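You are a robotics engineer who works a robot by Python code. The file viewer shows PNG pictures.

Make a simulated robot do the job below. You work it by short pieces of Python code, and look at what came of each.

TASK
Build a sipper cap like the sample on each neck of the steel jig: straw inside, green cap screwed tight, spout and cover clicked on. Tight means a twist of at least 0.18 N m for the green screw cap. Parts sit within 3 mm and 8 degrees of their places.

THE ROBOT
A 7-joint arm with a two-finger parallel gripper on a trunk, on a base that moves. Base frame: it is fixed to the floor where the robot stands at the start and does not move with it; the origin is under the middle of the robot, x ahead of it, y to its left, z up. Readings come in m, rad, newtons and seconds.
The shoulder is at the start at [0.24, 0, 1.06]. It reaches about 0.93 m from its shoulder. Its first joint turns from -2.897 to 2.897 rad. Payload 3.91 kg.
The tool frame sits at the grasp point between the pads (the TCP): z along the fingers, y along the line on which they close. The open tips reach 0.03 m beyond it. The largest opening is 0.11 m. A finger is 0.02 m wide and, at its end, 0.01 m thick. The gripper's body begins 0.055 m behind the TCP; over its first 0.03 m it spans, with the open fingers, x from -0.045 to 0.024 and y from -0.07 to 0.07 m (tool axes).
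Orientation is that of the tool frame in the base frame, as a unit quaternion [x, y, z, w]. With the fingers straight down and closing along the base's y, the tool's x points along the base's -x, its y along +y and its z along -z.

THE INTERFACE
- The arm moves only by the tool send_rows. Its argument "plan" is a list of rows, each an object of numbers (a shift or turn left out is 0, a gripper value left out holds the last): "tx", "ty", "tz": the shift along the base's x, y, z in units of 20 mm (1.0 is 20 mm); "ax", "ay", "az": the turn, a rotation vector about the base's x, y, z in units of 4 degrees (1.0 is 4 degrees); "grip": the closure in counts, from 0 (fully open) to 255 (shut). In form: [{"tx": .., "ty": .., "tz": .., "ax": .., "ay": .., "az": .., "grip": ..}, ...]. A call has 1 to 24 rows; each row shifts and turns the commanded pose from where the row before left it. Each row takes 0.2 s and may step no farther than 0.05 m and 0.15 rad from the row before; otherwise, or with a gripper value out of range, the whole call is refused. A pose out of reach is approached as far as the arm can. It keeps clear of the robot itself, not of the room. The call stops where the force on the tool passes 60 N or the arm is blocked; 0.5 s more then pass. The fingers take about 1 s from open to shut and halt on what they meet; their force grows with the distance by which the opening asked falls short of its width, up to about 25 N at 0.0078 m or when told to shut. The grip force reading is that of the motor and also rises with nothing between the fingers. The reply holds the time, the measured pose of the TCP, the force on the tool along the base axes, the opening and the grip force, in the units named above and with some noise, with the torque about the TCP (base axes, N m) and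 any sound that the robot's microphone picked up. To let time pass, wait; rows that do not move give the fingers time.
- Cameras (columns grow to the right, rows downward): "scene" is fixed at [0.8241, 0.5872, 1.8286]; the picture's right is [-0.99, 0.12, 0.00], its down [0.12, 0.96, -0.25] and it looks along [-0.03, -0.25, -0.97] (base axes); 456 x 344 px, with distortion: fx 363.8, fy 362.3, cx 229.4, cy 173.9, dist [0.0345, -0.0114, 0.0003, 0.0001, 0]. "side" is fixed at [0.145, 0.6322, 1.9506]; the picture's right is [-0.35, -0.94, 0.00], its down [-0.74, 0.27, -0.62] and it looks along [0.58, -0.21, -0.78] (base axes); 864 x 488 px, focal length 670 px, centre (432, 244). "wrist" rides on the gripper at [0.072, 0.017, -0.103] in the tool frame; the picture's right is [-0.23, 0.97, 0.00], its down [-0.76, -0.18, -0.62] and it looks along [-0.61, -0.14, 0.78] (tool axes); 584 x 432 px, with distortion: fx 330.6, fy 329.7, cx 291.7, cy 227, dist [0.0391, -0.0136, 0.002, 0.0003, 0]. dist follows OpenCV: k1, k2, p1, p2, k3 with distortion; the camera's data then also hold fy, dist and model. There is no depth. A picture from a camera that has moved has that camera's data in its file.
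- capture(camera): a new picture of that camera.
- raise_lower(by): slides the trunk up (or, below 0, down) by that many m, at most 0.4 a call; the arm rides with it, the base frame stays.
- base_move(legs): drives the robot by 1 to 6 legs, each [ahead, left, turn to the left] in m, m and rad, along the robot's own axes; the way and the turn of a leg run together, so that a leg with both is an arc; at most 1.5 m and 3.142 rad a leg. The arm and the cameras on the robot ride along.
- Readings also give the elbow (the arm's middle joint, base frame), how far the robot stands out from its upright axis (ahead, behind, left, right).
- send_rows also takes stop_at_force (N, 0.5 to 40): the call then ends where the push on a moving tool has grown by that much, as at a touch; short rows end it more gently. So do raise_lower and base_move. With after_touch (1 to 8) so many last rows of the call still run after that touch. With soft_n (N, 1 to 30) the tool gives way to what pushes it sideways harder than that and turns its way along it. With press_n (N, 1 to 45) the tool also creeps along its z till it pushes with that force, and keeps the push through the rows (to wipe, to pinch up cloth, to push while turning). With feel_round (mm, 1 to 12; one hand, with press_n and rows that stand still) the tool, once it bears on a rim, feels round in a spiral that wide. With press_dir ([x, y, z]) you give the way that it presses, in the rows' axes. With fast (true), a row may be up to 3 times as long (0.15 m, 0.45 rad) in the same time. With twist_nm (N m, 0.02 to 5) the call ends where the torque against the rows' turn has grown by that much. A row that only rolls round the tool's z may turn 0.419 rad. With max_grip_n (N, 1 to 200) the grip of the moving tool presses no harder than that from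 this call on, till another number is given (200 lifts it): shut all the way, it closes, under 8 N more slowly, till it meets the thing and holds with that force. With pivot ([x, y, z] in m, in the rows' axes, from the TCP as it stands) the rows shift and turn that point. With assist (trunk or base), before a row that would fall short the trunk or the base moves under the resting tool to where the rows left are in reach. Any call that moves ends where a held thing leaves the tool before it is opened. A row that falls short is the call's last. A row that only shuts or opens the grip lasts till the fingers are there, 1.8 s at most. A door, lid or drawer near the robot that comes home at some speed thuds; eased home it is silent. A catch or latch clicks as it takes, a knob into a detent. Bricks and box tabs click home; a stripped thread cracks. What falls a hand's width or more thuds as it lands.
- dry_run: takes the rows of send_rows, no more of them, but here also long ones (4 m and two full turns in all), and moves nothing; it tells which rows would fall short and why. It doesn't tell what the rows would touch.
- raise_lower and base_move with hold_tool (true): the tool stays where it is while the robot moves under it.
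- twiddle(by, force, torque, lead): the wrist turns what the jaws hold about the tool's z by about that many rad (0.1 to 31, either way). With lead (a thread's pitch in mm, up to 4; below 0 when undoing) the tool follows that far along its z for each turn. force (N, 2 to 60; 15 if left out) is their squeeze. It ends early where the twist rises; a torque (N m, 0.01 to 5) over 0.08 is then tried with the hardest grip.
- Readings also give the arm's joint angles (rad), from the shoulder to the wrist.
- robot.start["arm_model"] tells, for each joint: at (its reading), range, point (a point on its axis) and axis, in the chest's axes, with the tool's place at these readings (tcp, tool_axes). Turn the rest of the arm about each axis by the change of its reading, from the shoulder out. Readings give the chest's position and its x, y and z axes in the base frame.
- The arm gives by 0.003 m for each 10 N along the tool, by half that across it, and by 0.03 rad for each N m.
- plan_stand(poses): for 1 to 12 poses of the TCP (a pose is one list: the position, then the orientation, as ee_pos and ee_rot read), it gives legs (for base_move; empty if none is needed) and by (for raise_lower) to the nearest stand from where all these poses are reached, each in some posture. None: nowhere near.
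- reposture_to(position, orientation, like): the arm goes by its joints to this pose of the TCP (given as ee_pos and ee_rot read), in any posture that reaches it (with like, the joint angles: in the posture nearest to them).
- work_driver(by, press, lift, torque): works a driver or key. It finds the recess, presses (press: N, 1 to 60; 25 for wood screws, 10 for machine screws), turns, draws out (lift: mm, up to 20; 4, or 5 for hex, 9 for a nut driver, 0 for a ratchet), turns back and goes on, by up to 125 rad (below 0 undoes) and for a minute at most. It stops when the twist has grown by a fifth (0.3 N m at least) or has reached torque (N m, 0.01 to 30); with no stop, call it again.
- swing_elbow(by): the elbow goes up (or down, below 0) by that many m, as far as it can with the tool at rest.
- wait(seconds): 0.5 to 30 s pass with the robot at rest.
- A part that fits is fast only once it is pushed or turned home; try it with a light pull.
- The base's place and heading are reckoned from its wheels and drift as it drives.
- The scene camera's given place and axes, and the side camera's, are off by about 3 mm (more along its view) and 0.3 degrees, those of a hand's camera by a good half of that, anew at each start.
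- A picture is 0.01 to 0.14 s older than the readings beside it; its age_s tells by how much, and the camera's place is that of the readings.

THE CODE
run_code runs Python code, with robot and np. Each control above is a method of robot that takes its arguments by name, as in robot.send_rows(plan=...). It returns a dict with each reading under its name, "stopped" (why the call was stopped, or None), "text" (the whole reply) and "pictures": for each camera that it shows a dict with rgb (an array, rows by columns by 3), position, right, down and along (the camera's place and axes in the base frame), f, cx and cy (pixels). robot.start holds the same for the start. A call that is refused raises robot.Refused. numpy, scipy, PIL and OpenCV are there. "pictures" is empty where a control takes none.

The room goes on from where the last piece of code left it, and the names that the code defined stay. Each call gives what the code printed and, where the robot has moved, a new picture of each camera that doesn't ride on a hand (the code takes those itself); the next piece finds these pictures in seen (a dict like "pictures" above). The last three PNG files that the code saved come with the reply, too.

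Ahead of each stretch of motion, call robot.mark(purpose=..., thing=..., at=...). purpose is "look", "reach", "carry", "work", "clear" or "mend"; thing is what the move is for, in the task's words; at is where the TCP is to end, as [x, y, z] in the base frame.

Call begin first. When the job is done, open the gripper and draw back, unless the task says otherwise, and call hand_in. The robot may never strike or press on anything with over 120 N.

Request:
begin()

```text
The code runs in /workdir/runs/start0.
t: 0.0
ee_pos: [0.4529, 0.3109, 1.1175]
ee_rot: [0.0, 1.0, 0.0, 0.0]
wrist_force: [0.4, 0.5, -0.1]
ft_torque: [-0.03, 0.0, -0.01]
gripper_width: 0.1097
grip_force: 0.1
joint angles: [0.096, 1.894, -1.044, 1.958, -1.047, 1.899, -1.105]
elbow: [0.5748, -0.0018, 1.19]
trunk travel left (down, up): [-0.575, 0.107]
robot x, y, heading: [-0.0016, 0.0016, -0.001]
stands out: [0.651, 0.34, 0.381, 0.34]
chest position: [0.1397, 0.0019, 1.0602]
chest axes: [[1.0, 0.0, 0.0], [0.0, 1.0, 0.0], [0.0, 0.0, 1.0]]
at 0 s; pictures: scene, side
```

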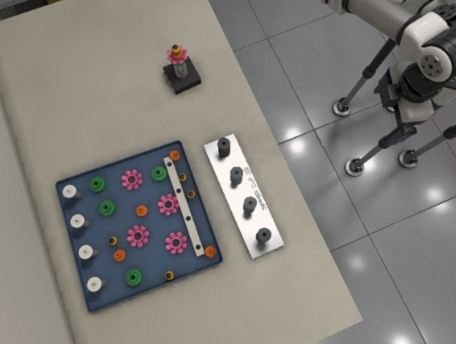

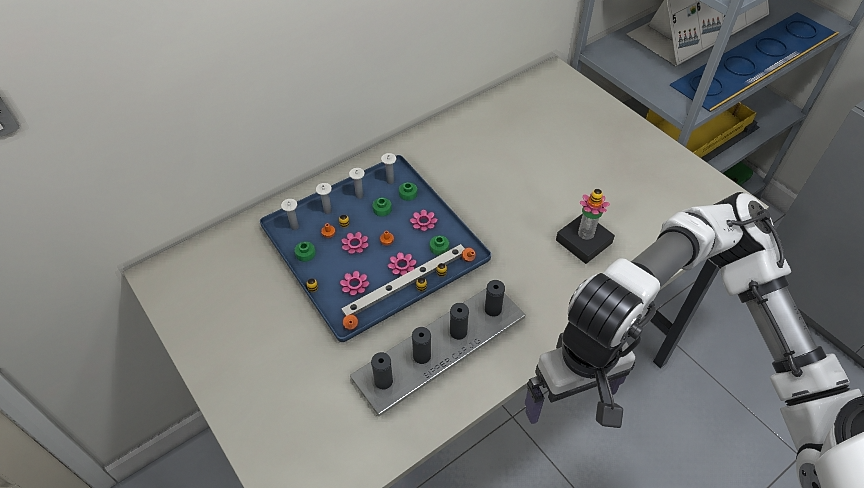

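```python
import numpy as np, cv2, json
from PIL import Image
print(robot.start.keys())
for k,v in robot.start.items():
    if k not in('pictures',): print(k, v if k!='text' else '')
for n,p in robot.start['pictures'].items():
    print(n,{k:(v if k!='rgb' else v.shape) for k,v in p.items()})
def save(rgb,name,box=None,s=3):
    im=Image.fromarray(np.asarray(rgb).astype(np.uint8))
    if box: im=im.crop(box)
    im=im.resize((int(im.width*s),int(im.height*s)),Image.LANCZOS); im.save(name)
P=robot.start['pictures']
save(P['side']['rgb'],'a.png',(250,140,540,420),4.5)
save(P['side']['rgb'],'b.png',(540,170,640,280),9)
save(P['scene']['rgb'],'c.png',(40,30,300,320),4.5)
print([m for m in dir(robot) if not m.startswith('_')])
```

```text
dict_keys(['stopped', 'text', 't', 'ee_pos', 'ee_rot', 'wrist_force', 'ft_torque', 'gripper_width', 'grip_force', 'joint angles', 'elbow', 'trunk travel left (down, up)', 'robot x, y, heading', 'stands out', 'chest position', 'chest axes', 'pictures', 'arm_model'])
stopped None
text 
t 0.0
ee_pos [0.4529, 0.3109, 1.1175]
ee_rot [0.0, 1.0, 0.0, 0.0]
wrist_force [0.4, 0.5, -0.1]
ft_torque [-0.03, 0.0, -0.01]
gripper_width 0.1097
grip_force 0.1
joint angles [0.096, 1.894, -1.044, 1.958, -1.047, 1.899, -1.105]
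elbow [0.5748, -0.0018, 1.19]
trunk travel left (down, up) [-0.575, 0.107]
robot x, y, heading [-0.0016, 0.0016, -0.001]
stands out [0.651, 0.34, 0.381, 0.34]
chest position [0.1397, 0.0019, 1.0602]
chest axes [[1.0, 0.0, 0.0], [0.0, 1.0, 0.0], [0.0, 0.0, 1.0]]
arm_model {'at': [0.09669, 1.89298, -1.04458, 1.95774, -1.04755, 1.89805, -1.10427], 'range': [[-2.86234, 2.86234], [-1.15192, 2.16421], [-2.56563, 2.56563], [0.03491, 2.56563], [-2.86234, 2.86234], [-2.00713, 2.00713], [-3.00197, 3.00197]], 'point': [[0.1, 0.0, 0.1], [0.1, 0.0, 0.0], [0.202, -0.0099, 0.0342], [0.4372, -0.0021, 0.1308], [0.4181, 0.104, 0.1845], [0.3139, 0.3111, 0.2633], [0.3139, 0.3111, 0.1933]], 'axis': [[0.0, 0.0, -1.0], [-0.0966, -0.9953, 0.0], [0.9441, -0.0916, 0.3166], [-0.321, -0.4735, 0.8202], [-0.4255, 0.8458, 0.3218], [-0.8933, -0.4494, 0.0001], [-0.0002, 0.0003, -1.0]], 'slides': [False, False, False, False, False, False, False], 'tcp': [0.3139, 0.3111, 0.0583], 'tool_axes': [[-1.0, 0.0004, 0.0002], [0.0004, 1.0, 0.0003], [-0.0002, 0.0003, -1.0]]}
scene {'position': array([0.8241, 0.5872, 1.8286]), 'right': array([-0.9928,  0.1197,  0.    ]), 'down': array([ 0.1159,  0.961 , -0.2513]), 'along': array([-0.0301, -0.2495, -0.9679]), 'f': 363.8, 'cx': 229.4, 'cy': 173.9, 'fy': 362.3, 'dist': array([ 0.0345, -0.0114,  0.0003,  0.0001,  0.    ]), 'model': 'radial', 'age_s': 0.035, 'rgb': (344, 456, 3)}
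wrist {'position': array([0.3815, 0.3285, 1.2214]), 'right': array([ 2.274e-01,  9.739e-01, -4.000e-04]), 'down': array([ 0.7614, -0.1776,  0.6235]), 'along': array([ 0.6071, -0.142 , -0.7818]), 'f': 330.6, 'cx': 291.7, 'cy': 227.0, 'fy': 329.7, 'dist': array([ 0.0391, -0.0136,  0.002 ,  0.0003,  0.    ]), 'model': 'radial', 'age_s': 0.041, 'rgb': (432, 584, 3)}
side {'position': array([0.145 , 0.6322, 1.9506]), 'right': array([-0.3461, -0.9382,  0.    ]), 'down': array([-0.7363,  0.2716, -0.6198]), 'along': array([ 0.5815, -0.2145, -0.7848]), 'f': 670.4, 'cx': 432.0, 'cy': 244.0, 'age_s': 0.036, 'rgb': (488, 864, 3)}
['Refused', 'start']
at 0 s; pictures: a.png, b.png, c.png
```

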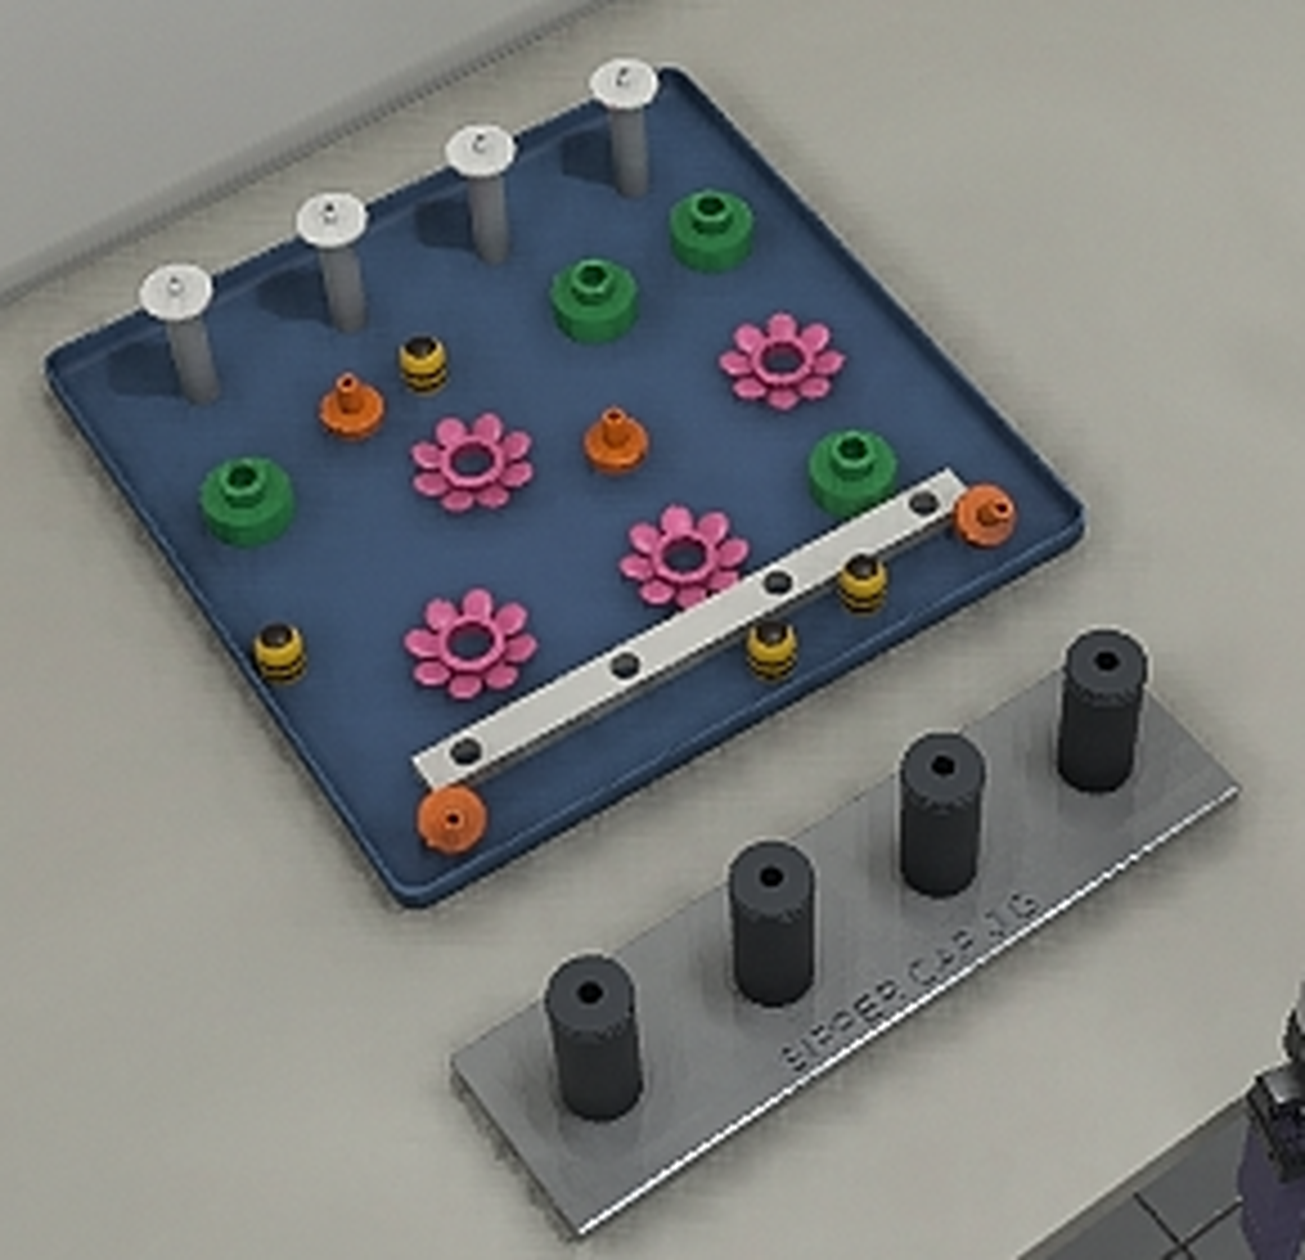

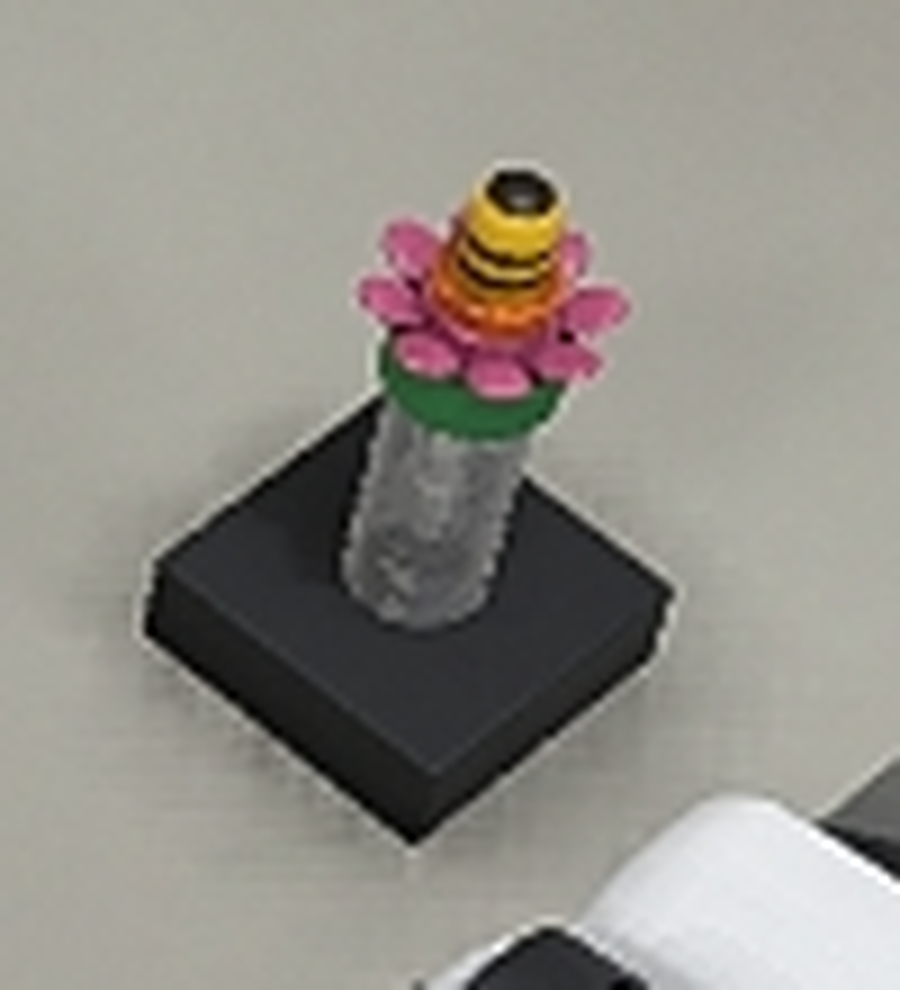

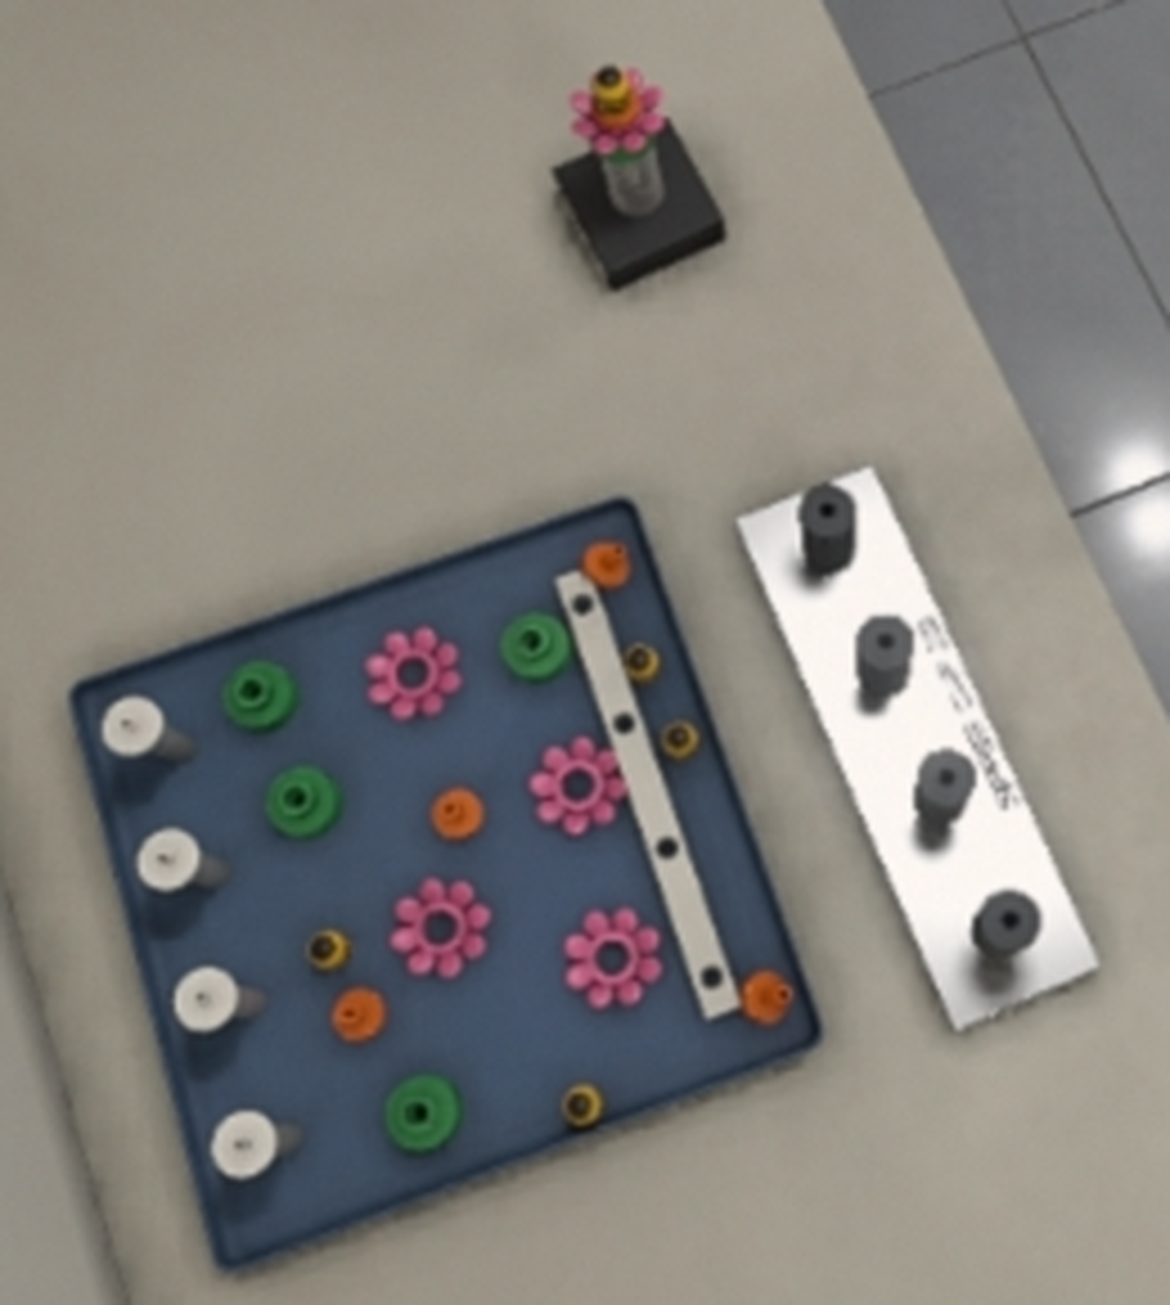

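```python
def cap(n,k=1):
    ims=[]
    for i in range(k):
        r=robot.capture(camera=n)
        p=r['pictures'][n]
        ims.append(np.asarray(p['rgb']).astype(np.float32))
    p=dict(p); p['rgb']=np.mean(ims,0); p['r']=r
    return p
r=robot.capture(camera='wrist'); print(r['text'])
S0=cap('side',12); C0=cap('scene',12); W0=cap('wrist',6)
print(S0['r']['t'])
save(W0['rgb'],'a.png',None,2)
save(S0['rgb'],'b.png',(330,220,500,345),8)
save(S0['rgb'],'c.png',(270,145,440,270),8)
```

```text
taken
Traceback (most recent call last):
  File "code2", line 12, in <module>
    print(S0['r']['t'])
          ~~~~~~~^^^^^
KeyError: 't'
at 0 s; pictures: none, as the robot has not moved
```

```python
print(S0['r'].keys())
save(W0['rgb'],'a.png',None,2)
save(S0['rgb'],'b.png',(330,220,500,345),8)
save(S0['rgb'],'c.png',(270,145,440,270),8)
```

```text
dict_keys(['stopped', 'text', 'taken', 'pictures'])
at 0 s; pictures: a.png, b.png, c.png
```

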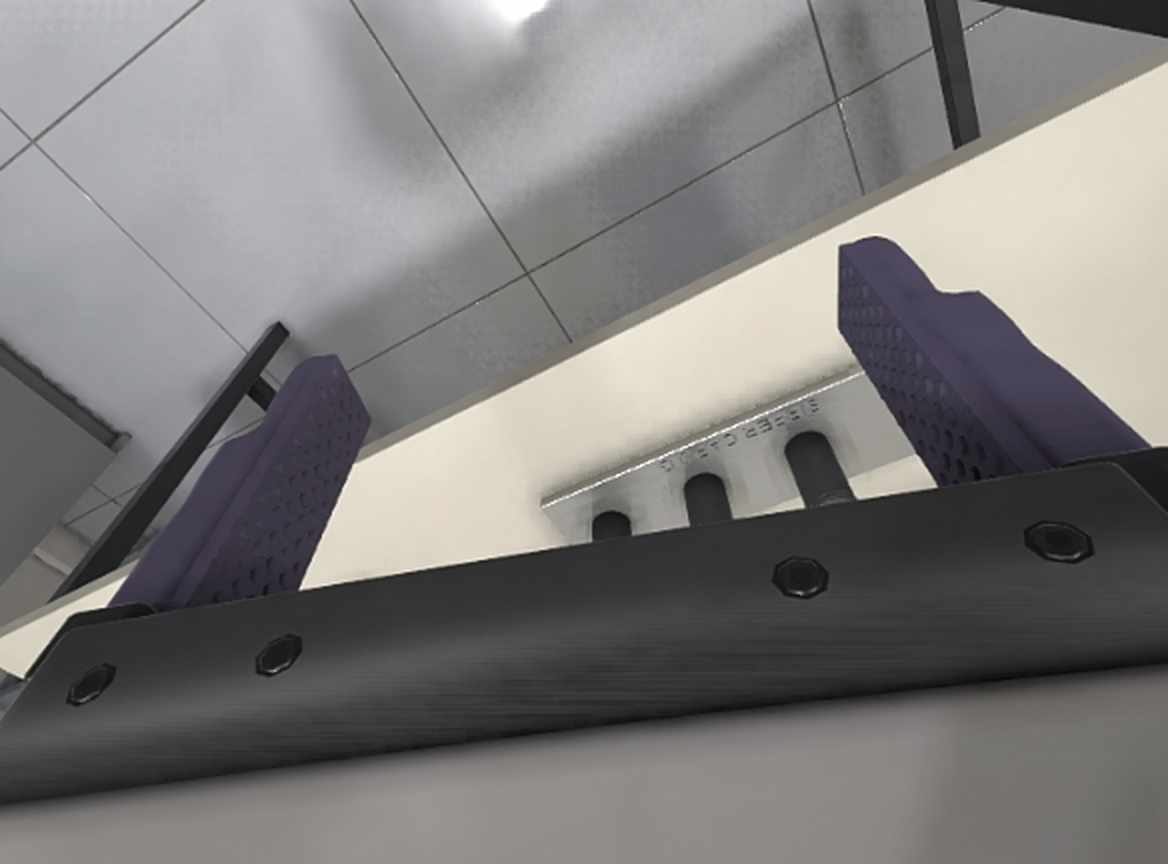

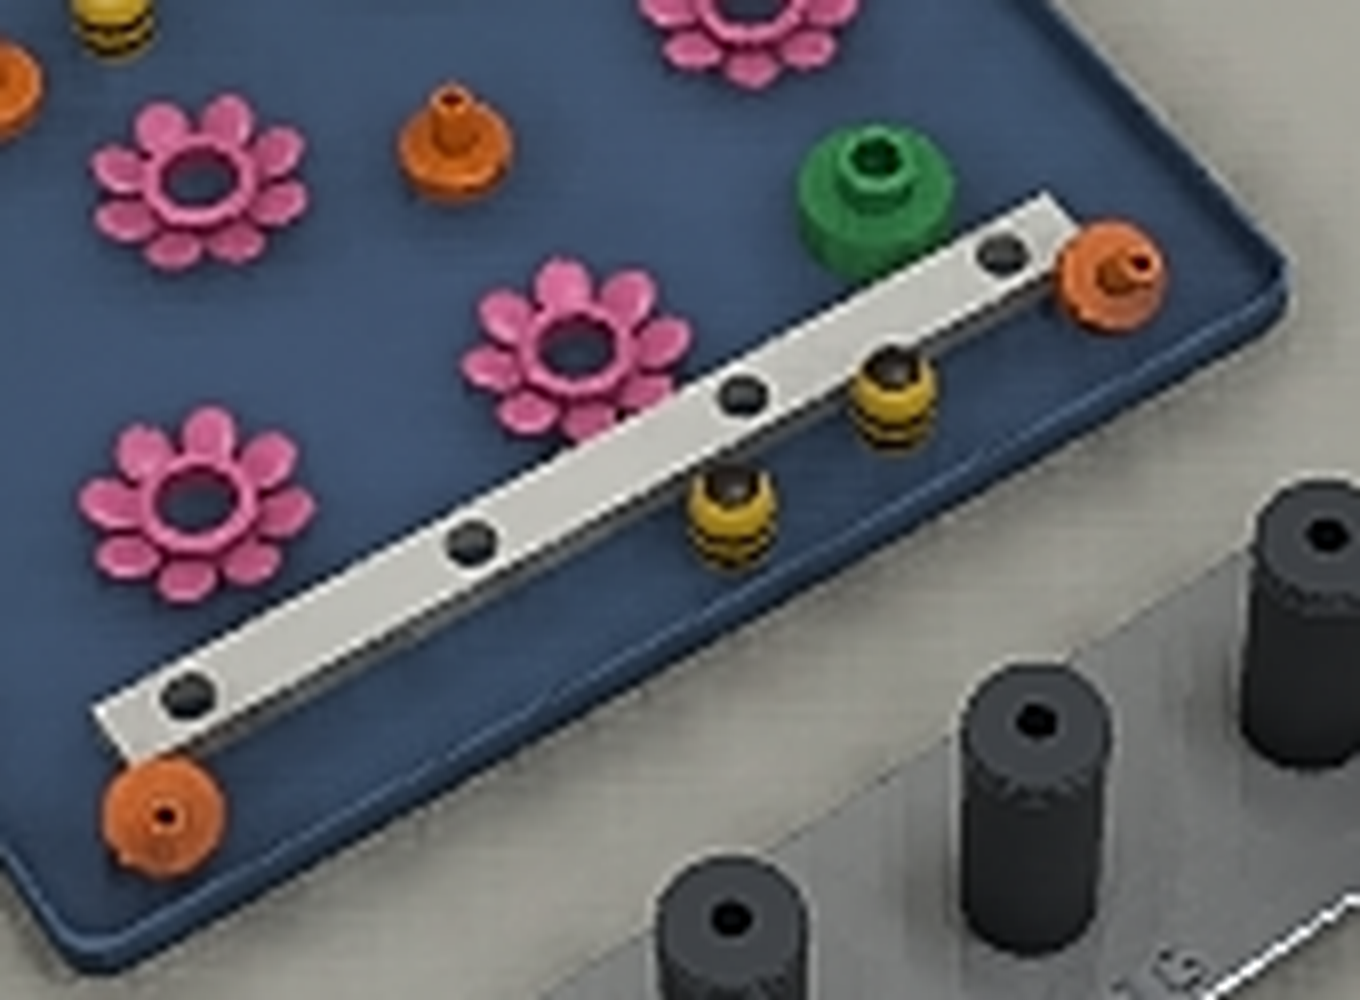

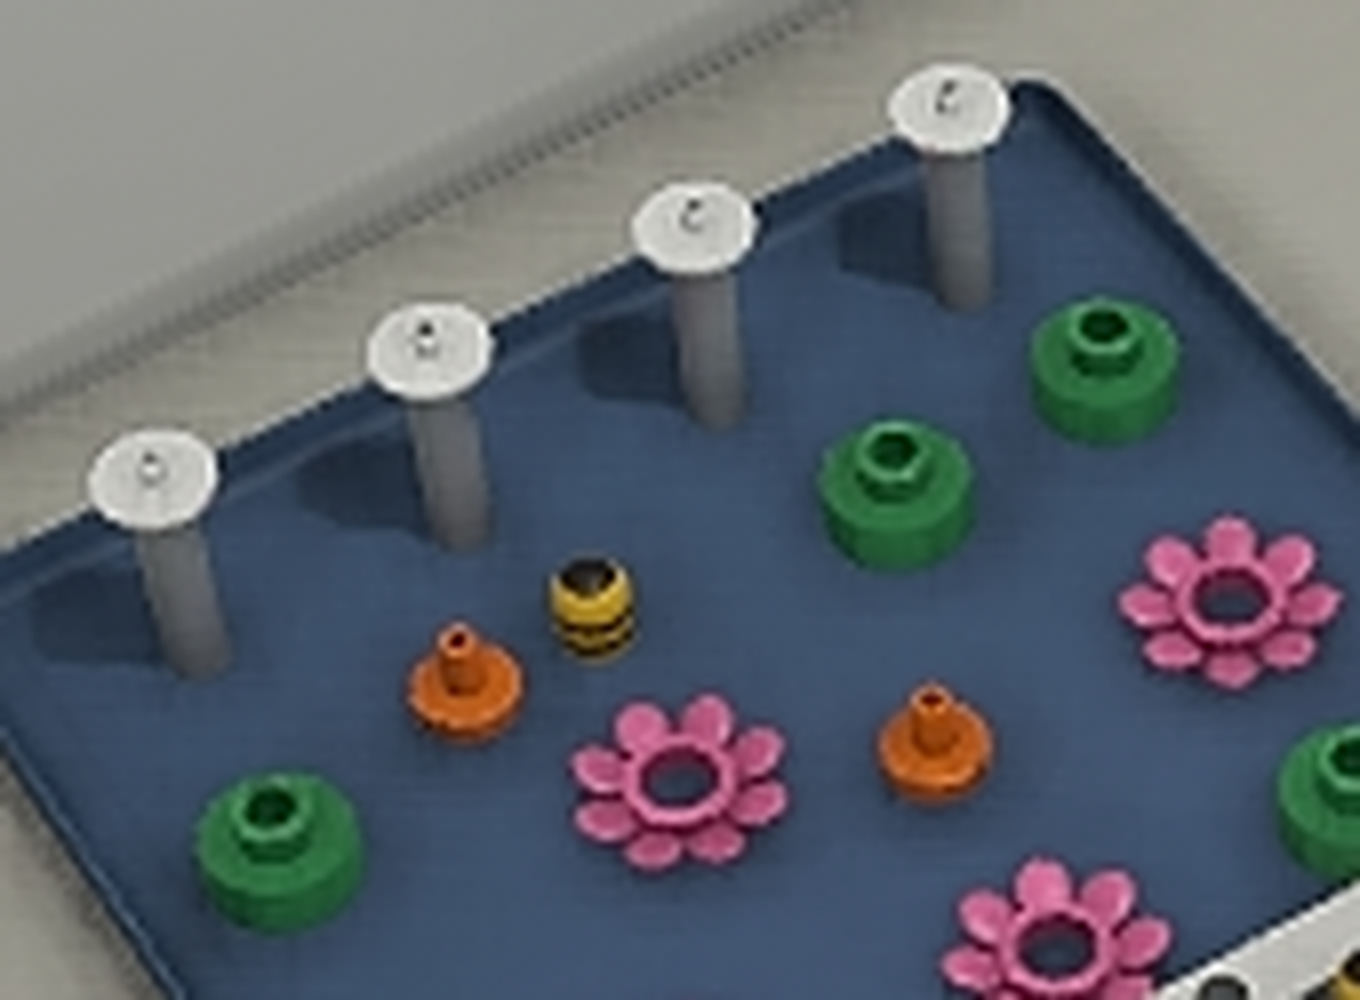

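```python
def K(p): return np.array([[p['f'],0,p['cx']],[0,p.get('fy',p['f']),p['cy']],[0,0,1.]])
def D(p): return np.array(p.get('dist',np.zeros(5)),float)
def Rc(p):
    M=np.array([p['right'],p['down'],p['along']],float)
    u,s,vt=np.linalg.svd(M); return u@vt
def ray(p,uv):
    x=cv2.undistortPoints(np.array(uv,float).reshape(1,1,2),K(p),D(p)).ravel()
    d=Rc(p).T@np.array([x[0],x[1],1]); return np.array(p['position'],float),d/np.linalg.norm(d)
def proj(p,X):
    X=np.atleast_2d(np.array(X,float)); Xc=(X-p['position'])@Rc(p).T
    uv,_=cv2.projectPoints(Xc,np.zeros(3),np.zeros(3),K(p),D(p)); return uv.reshape(-1,2)
def onz(p,uv,z):
    o,d=ray(p,uv); return o+d*(z-o[2])/d[2]
def tri(obs):
    A=np.zeros((3,3));b=np.zeros(3);rs=[ray(p,uv) for p,uv in obs]
    for o,d in rs:
        M=np.eye(3)-np.outer(d,d);A+=M;b+=M@o
    X=np.linalg.solve(A,b)
    return X,[np.linalg.norm(np.cross(X-o,d)) for o,d in rs]
np.set_printoptions(precision=4,suppress=True,linewidth=150)
sa=lambda x,y:(250+x/4.5-0.5,140+y/4.5-0.5)
sc=lambda x,y:(40+x/4.5-0.5,30+y/4.5-0.5)
pts={'neck1':((590,992),(1011,919)),'neck2':((771,877),(947,777)),'neck3':((943,765),(885,641)),'neck4':((1106,661),(827,510)),
'straw1':((175,290),(244,1145)),'straw2':((331,219),(205,999)),'straw3':((480,150),(168,860)),'straw4':((624,84),(133,727)),
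'g1':((242,476),(419,1113)),'g2':((592,275),(296,797)),'g3':((710,206),(253,690)),'g4':((853,449),(531,640)),
'f1':((470,641),(613,958)),'f2':((472,461),(441,928)),'f3':((684,556),(579,786)),'f4':((782,359),(413,674)),
'o1':((347,381),(350,1016)),'o2':((615,415),(451,810)),'o3':((453,819),(785,994)),'o4':((1001,508),(620,550)),
'b1':((278,635),(580,1106)),'b2':((421,347),(323,949)),'b3':((771,632),(679,738)),'b4':((863,566),(639,661)),
'h1':((466,751),(711,976)),'h2':((625,665),(667,848)),'h3':((777,583),(624,723)),'h4':((923,503),(583,604)),
'jigA':((581,1232),(1098,966)),'jigB':((1238,790),(872,467)),'jigC':((452,1062),(957,1030)),
'trayA':((410,895),(820,1035)),'trayB':((1083,520),(628,500)),'trayC':((672,70),(73,692)),'trayD':((48,365),(225,1268)),
}
T={}
for k,(a,c) in pts.items():
    X,e=tri([(S0,sa(*a)),(C0,sc(*c))]);T[k]=X;print(k,X,np.round(e[0]*1000,1))
X,e=tri([(S0,(540+522/9-.5,170+190/9-.5)),(C0,sc(609,77))]);print('sample top',X,e)
X,e=tri([(S0,(540+435/9-.5,170+775/9-.5)),(C0,sc(724,222))]);print('sample base',X,e)
```

```text
neck1 [0.7244 0.5145 0.8755] 2.5
neck2 [0.7498 0.4282 0.8748] 3.0
neck3 [0.7757 0.3416 0.8756] 3.3
neck4 [0.8006 0.2554 0.8764] 3.9
straw1 [1.1728 0.5859 0.8519] 2.6
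straw2 [1.1936 0.5021 0.8509] 3.2
straw3 [1.2131 0.4188 0.8521] 3.7
straw4 [1.232  0.3358 0.8536] 4.0
g1 [1.0852 0.5804 0.8074] 2.6
g2 [1.1512 0.3814 0.8081] 4.1
g3 [1.1753 0.3094 0.8092] 4.3
g4 [0.9981 0.2973 0.8098] 4.0
f1 [0.9651 0.5023 0.7916] 2.8
f2 [1.0706 0.4708 0.7891] 3.1
f3 [0.9777 0.3919 0.7918] 3.3
f4 [1.0788 0.3053 0.7911] 3.6
o1 [1.1225 0.5184 0.8114] 2.2
o2 [1.0545 0.4011 0.8139] 2.7
o3 [0.8605 0.5383 0.8128] 2.8
o4 [0.9355 0.2457 0.8164] 4.1
b1 [0.9901 0.5874 0.8042] 1.8
b2 [1.1403 0.4761 0.8011] 3.1
b3 [0.9099 0.3718 0.8089] 3.1
b4 [0.9306 0.3185 0.8092] 3.1
h1 [0.9055 0.521  0.7935] 3.0
h2 [0.9253 0.4385 0.7944] 3.1
h3 [0.9453 0.3555 0.7948] 3.9
h4 [0.9648 0.2734 0.7969] 4.1
jigA [0.6661 0.5425 0.7913] 2.0
jigB [0.7651 0.1996 0.7946] 3.8
jigC [0.7584 0.5707 0.7908] 2.1
trayA [0.8426 0.5647 0.7917] 3.2
trayB [0.9294 0.2044 0.7958] 4.2
trayC [1.2965 0.291  0.7898] 3.8
trayD [1.2106 0.6548 0.7816] 2.7
sample top [ 0.901  -0.0089  0.9513] [np.float64(0.004630315477211246), np.float64(0.004630315477211396)]
sample base [0.8448 0.016  0.8124] [np.float64(0.0034906994321426453), np.float64(0.0034906994321427945)]
at 0 s; pictures: none, as the robot has not moved
```

```python
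save(C0['rgb'],'a.png',None,3); save(S0['rgb'],'b.png',None,1.6)
for uv in [(209,0),(286,161),(362,321),(290,343)]: print('scene',uv,onz(C0,uv,0.78))
for uv in [(122,268),(556,55),(755,200),(243,487),(380,487),(525,387)]: print('side',uv,onz(S0,uv,0.78))
from scipy.spatial.transform import Rotation as Rot
def Rdown(yaw): return Rot.from_euler('z',yaw)*Rot.from_quat([0,1,0,0])
h=0.286
poses=[list(T[k]+[0,0,0.02])+list(Rdown(h).as_quat()) for k in ['neck1','neck4','straw1','straw4','o3','o4','g1','g3']]
poses+= [list(T[k]+[0,0,0.10])+list(Rdown(h).as_quat()) for k in ['neck1','neck4','straw1','straw4']]
poses=[[float(x) for x in p] for p in poses]
r=robot.plan_stand(poses=poses); print(r)
```

```text
scene (209, 0) [ 0.787  -0.2959  0.78  ]
scene (286, 161) [0.6179 0.2973 0.78  ]
scene (362, 321) [0.4887 0.7639 0.78  ]
scene (290, 343) [0.6882 0.7953 0.78  ]
side (122, 268) [1.1824 0.9645 0.78  ]
side (556, 55) [ 1.5363 -0.2593  0.78  ]
side (755, 200) [ 0.8735 -0.4444  0.78  ]
side (243, 487) [0.623  0.8043 0.78  ]
side (380, 487) [0.541 0.582 0.78 ]
side (525, 387) [0.6255 0.2662 0.78  ]
{'stopped': None, 'text': 'legs: [[0.45, 0.15, 0.0], [0.0, 0.0, 0.262]]\nby: -0.2', 'legs': [[0.45, 0.15, 0.0], [0.0, 0.0, 0.262]], 'by': -0.2, 'pictures': {}}
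at 0 s; pictures: scene, side, a.png, b.png
```

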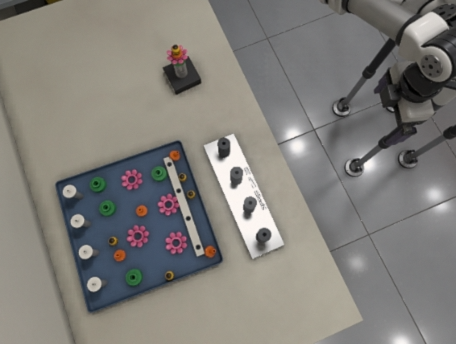

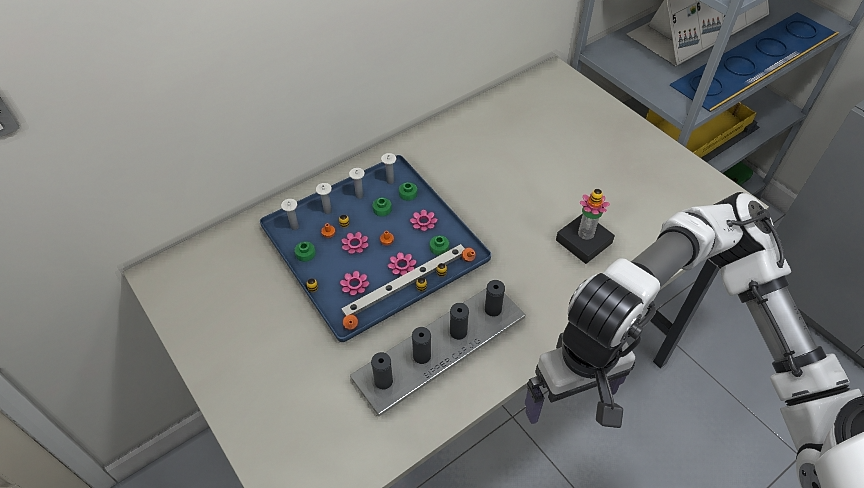

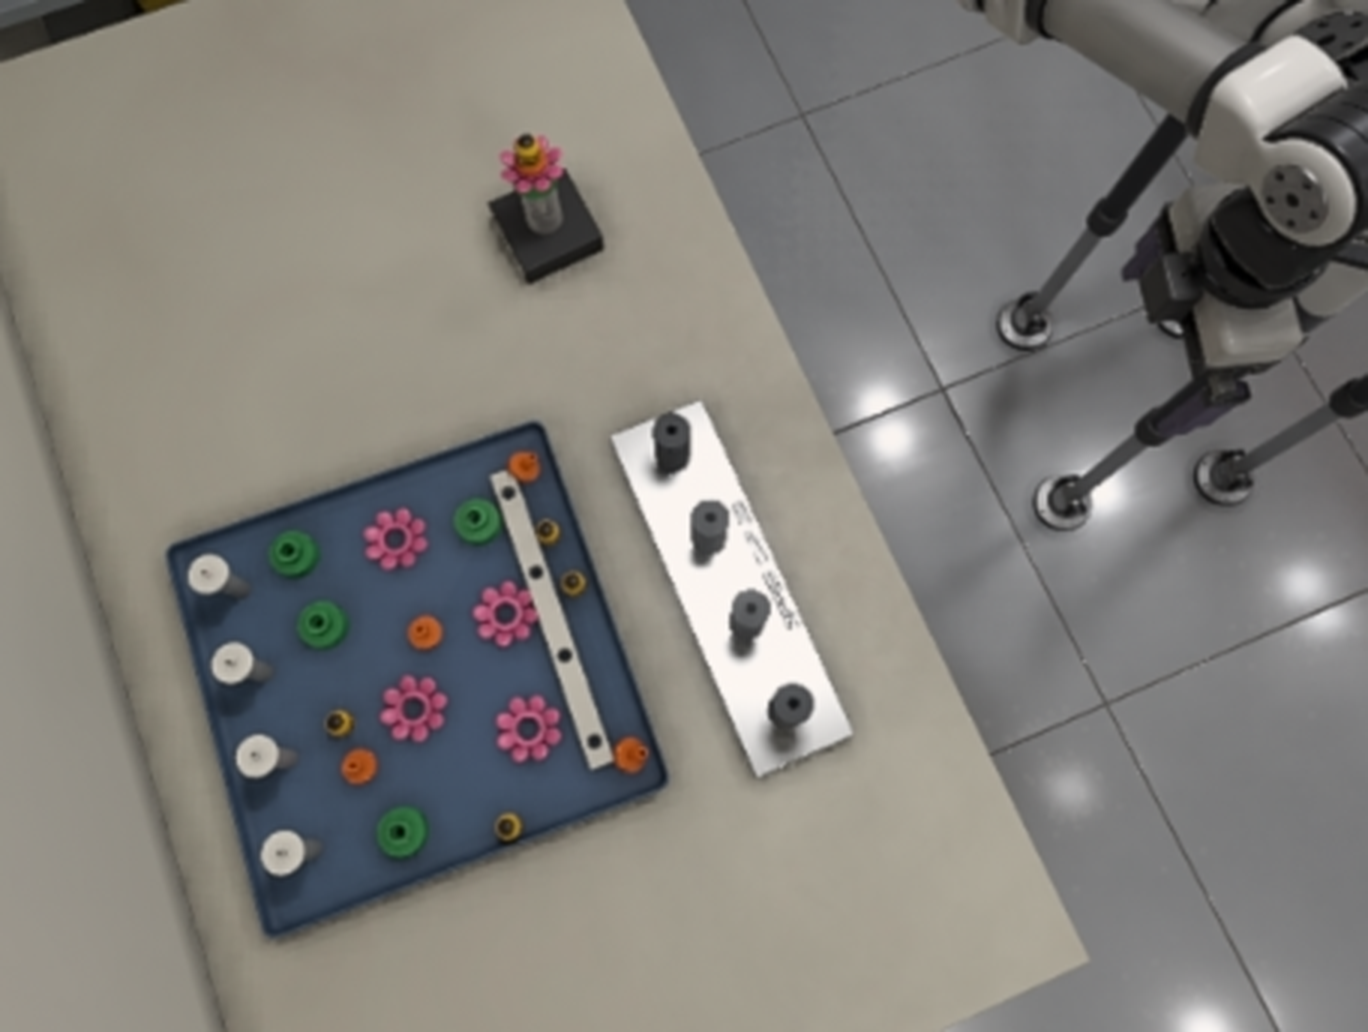

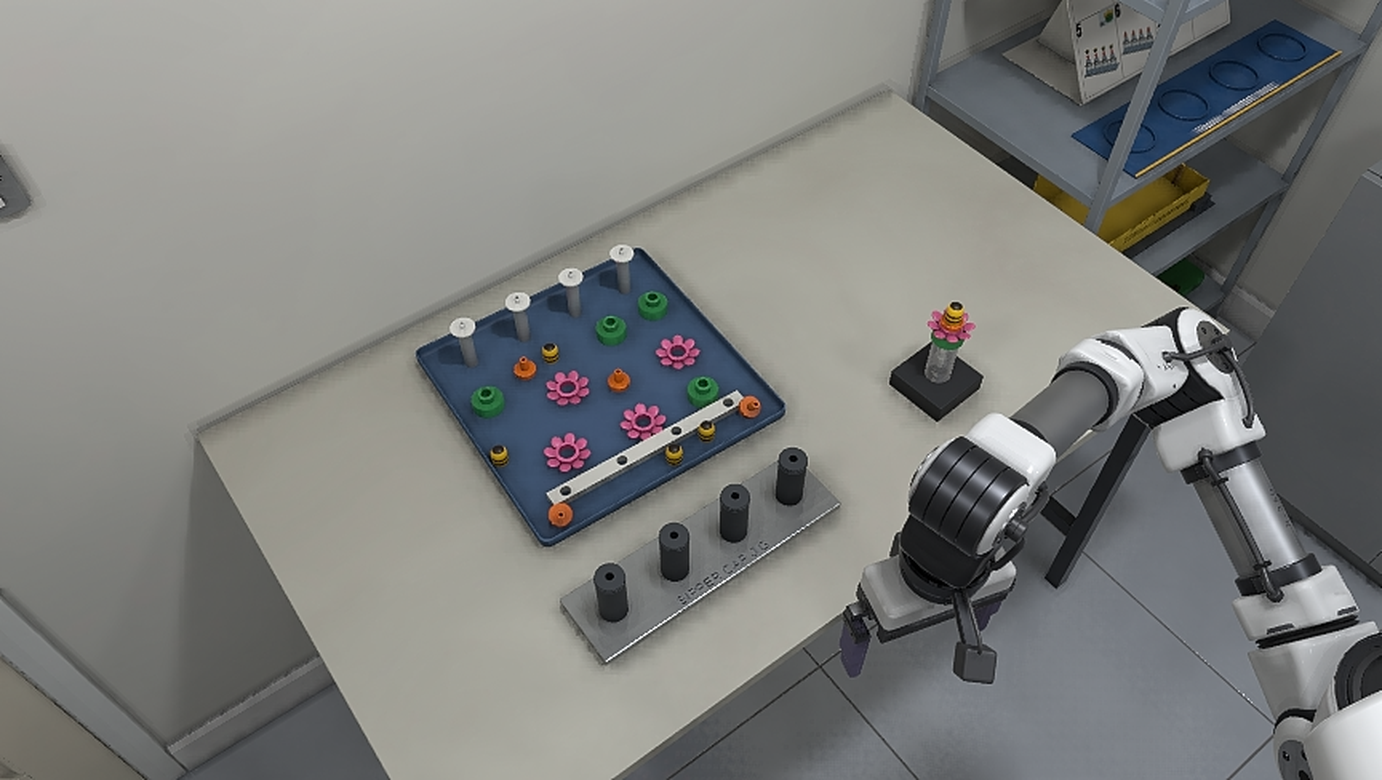

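```python
for uv in [(342,107),(354,167),(408,159),(391,107)]: print('foot',uv,onz(C0,uv,0.02))
save(C0['rgb'],'a.png',(310,0,456,200),7)
save(S0['rgb'],'b.png',(600,0,864,140),5)
print(proj(C0,[[0,0,0],[0.34,0,0],[0.24,0.24,0],[0.34,0,0.3],[0,0.34,0.3]]))
print(proj(S0,[[0,0,0],[0.34,0,0],[0.24,0.24,0],[0.3,0.3,0],[0.5,0.3,0]]))
print(onz(S0,(660,363),0))
```

```text
foot (342, 107) [ 0.1228 -0.1768  0.02  ]
foot (354, 167) [0.1275 0.1611 0.02  ]
foot (408, 159) [-0.1551  0.152   0.02  ]
foot (391, 107) [-0.1356 -0.1445  0.02  ]
[[370.2927 136.3509]
 [306.8408 143.6751]
 [334.202  185.1925]
 [320.6391 121.5982]
 [414.0974 185.8451]]
[[704.6026 728.7675]
 [629.9974 580.623 ]
 [566.503  658.4381]
 [534.2243 641.9997]
 [501.9915 561.8179]]
[ 0.8711 -0.4259  0.    ]
at 0 s; pictures: a.png, b.png
```

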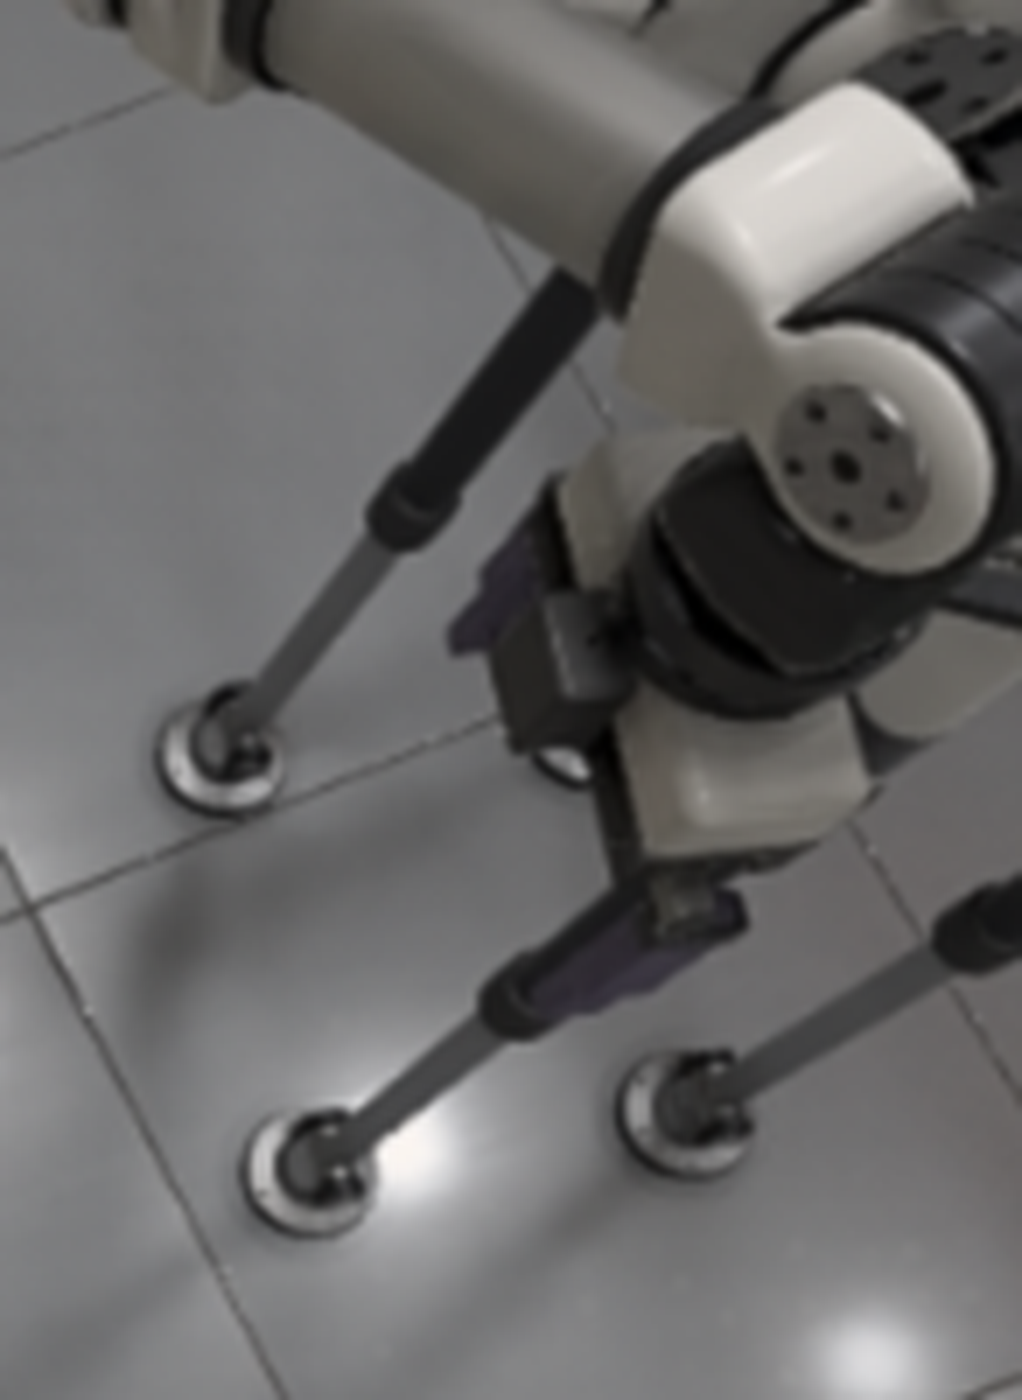

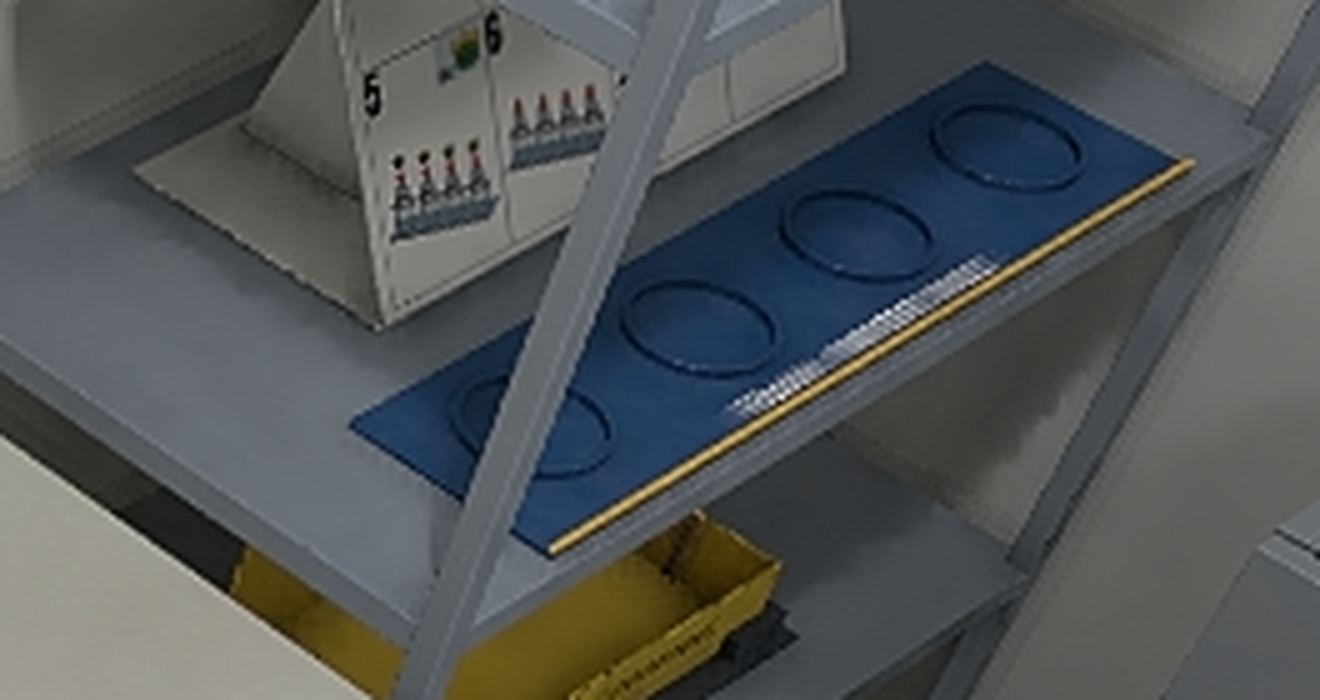

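```python
AM=robot.start['arm_model']
q0=np.array(AM['at']); RNG=np.array(AM['range']); PT=np.array(AM['point']); AX=np.array(AM['axis']); AX/=np.linalg.norm(AX,axis=1)[:,None]
def fk(q,full=False):
    R=np.eye(3);t=np.zeros(3);pts=[];axs=[]
    for i in range(7):
        pts.append(R@PT[i]+t);axs.append(R@AX[i])
        Ri=Rot.from_rotvec(AX[i]*(q[i]-q0[i])).as_matrix()
        t=R@(PT[i]-Ri@PT[i])+t;R=R@Ri
    p=R@np.array(AM['tcp'])+t; Rt=R@np.array(AM['tool_axes']).T
    return (p,Rt,np.array(pts),np.array(axs)) if full else (p,Rt)
n_=np.array([np.cos(0.278),np.sin(0.278),0]);t_=np.array([-np.sin(0.278),np.cos(0.278),0])
for k in T: print(k,round(T[k]@n_,3),round(T[k]@t_,3),end=' | ')
print()
def emu(X,bn,bt,hd,dz):
    B=bn*n_+bt*t_
    return Rot.from_euler('z',-hd).apply(X-B)-[0,0,dz]
def rowto(p0,R0,p1,R1):
    d=(p1-p0)/0.02; a=(R1*R0.inv()).as_rotvec()/np.radians(4)
    return dict(tx=float(d[0]),ty=float(d[1]),tz=float(d[2]),ax=float(a[0]),ay=float(a[1]),az=float(a[2]))
for bn,bt,dz in [(0.33,0.12,0),(0.38,0.12,0),(0.40,0.05,0.05),(0.38,0.12,0.1)]:
    p=np.array(robot.start['ee_pos']);R=Rdown(0);rows=[]
    for k,h in [('straw1',.08),('straw1',0.01),('straw1',.08),('neck1',.08),('neck1',0.01),('straw4',.08),('straw4',.01),('neck4',.08),('neck3',.08),('neck3',0.01),('neck2',0.01)]:
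        X=emu(T[k]+[0,0,h],bn,bt,0.278,dz);rows.append(rowto(p,R,X,R));p=X
    print(bn,bt,dz,robot.dry_run(plan=rows)['text'])
```

```text
neck1 0.838 0.296 | neck2 0.838 0.206 | neck3 0.84 0.116 | neck4 0.84 0.026 | straw1 1.289 0.242 | straw2 1.286 0.155 | straw3 1.281 0.07 | straw4 1.277 -0.015 | g1 1.203 0.26 | g2 1.212 0.051 | g3 1.215 -0.025 | g4 1.041 0.012 | f1 1.066 0.218 | f2 1.159 0.159 | f3 1.048 0.109 | f4 1.121 -0.002 | o1 1.222 0.19 | o2 1.124 0.096 | o3 0.975 0.281 | o4 0.967 -0.02 | b1 1.113 0.293 | b2 1.227 0.145 | b3 0.977 0.108 | b4 0.982 0.051 | h1 1.014 0.253 | h2 1.01 0.168 | h3 1.007 0.082 | h4 1.003 -0.002 | jigA 0.789 0.339 | jigB 0.79 -0.018 | jigC 0.886 0.341 | trayA 0.965 0.312 | trayB 0.95 -0.058 | trayC 1.327 -0.076 | trayD 1.344 0.297 | 
0.33 0.12 0 would fall short: row 1, 2, 3, 6, 7 (row 1: the arm is stretched; short by 0.013 m and 0.0 rad; another posture of the arm reaches the last pose; with assist the robot looks for a place from which the rows are in reach)
0.38 0.12 0 would fall short: row 8, 9, 10, 11 (row 8: joint 4 at its end (1 is at the shoulder); short by 0.016 m and 0.0 rad; the last pose is in reach with the trunk moved by -0.15 m; with assist the robot looks for a place from which the rows are in reach)
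0.4 0.05 0.05 would fall short: row 8, 9, 10, 11 (row 8: joint 4 at its end (1 is at the shoulder); short by 0.071 m and 0.0 rad; the last pose is in reach with the trunk moved by 0.1 m; with assist the robot looks for a place from which the rows are in reach)
0.38 0.12 0.1 would fall short: row 8, 9, 10, 11 (row 8: joint 4 at its end (1 is at the shoulder); short by 0.035 m and 0.0 rad; the last pose is in reach with the trunk moved by 0.1 m; with assist the robot looks for a place from which the rows are in reach)
at 0 s; pictures: scene, side
```

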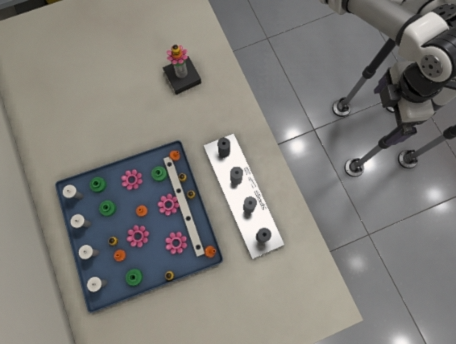

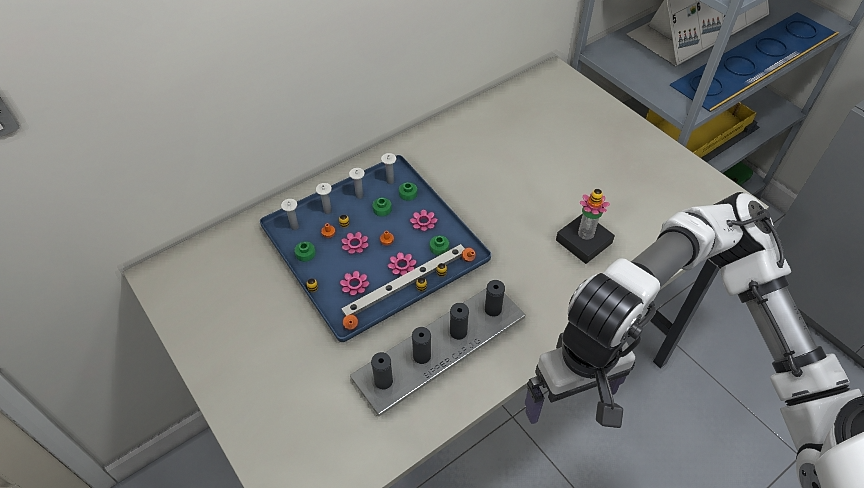

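```python
def arc(dx,dy,th):
    if abs(th)<1e-6: return [dx,dy,0]
    V=np.array([[np.sin(th),-(1-np.cos(th))],[1-np.cos(th),np.sin(th)]])/th
    a=np.linalg.solve(V,[dx,dy]); return [float(a[0]),float(a[1]),float(th)]
B=0.312*n_+0.155*t_
leg=arc(B[0],B[1],0.278);print(B,leg)
tcp=B+Rot.from_euler('z',0.278).apply(robot.start['ee_pos'])
robot.mark(purpose='reach',thing='straw',at=[float(x) for x in tcp])
r=robot.base_move(legs=[leg]);print(r['text'])
```

```text
[0.2575 0.2347 0.    ] [0.28844302300765695, 0.19736846014803466, 0.278]
t: 2.5
ee_pos: [0.6067, 0.6528, 1.1179]
ee_rot: [-0.14, 0.99, -0.001, 0.001]
wrist_force: [1.3, -0.1, -0.2]
ft_torque: [0.02, 0.01, 0.0]
gripper_width: 0.1097
grip_force: 0.1
joint angles: [0.096, 1.894, -1.044, 1.958, -1.047, 1.897, -1.105]
elbow: [0.8152, 0.3846, 1.1927]
trunk travel left (down, up): [-0.575, 0.107]
robot x, y, heading: [0.2554, 0.2248, 0.279]
stands out: [0.651, 0.34, 0.381, 0.34]
chest position: [0.3912, 0.2647, 1.0601]
chest axes: [[0.9608, 0.2771, -0.0002], [-0.2771, 0.9608, -0.0002], [0.0002, 0.0003, 1.0]]
at 3 s; pictures: scene, side
```

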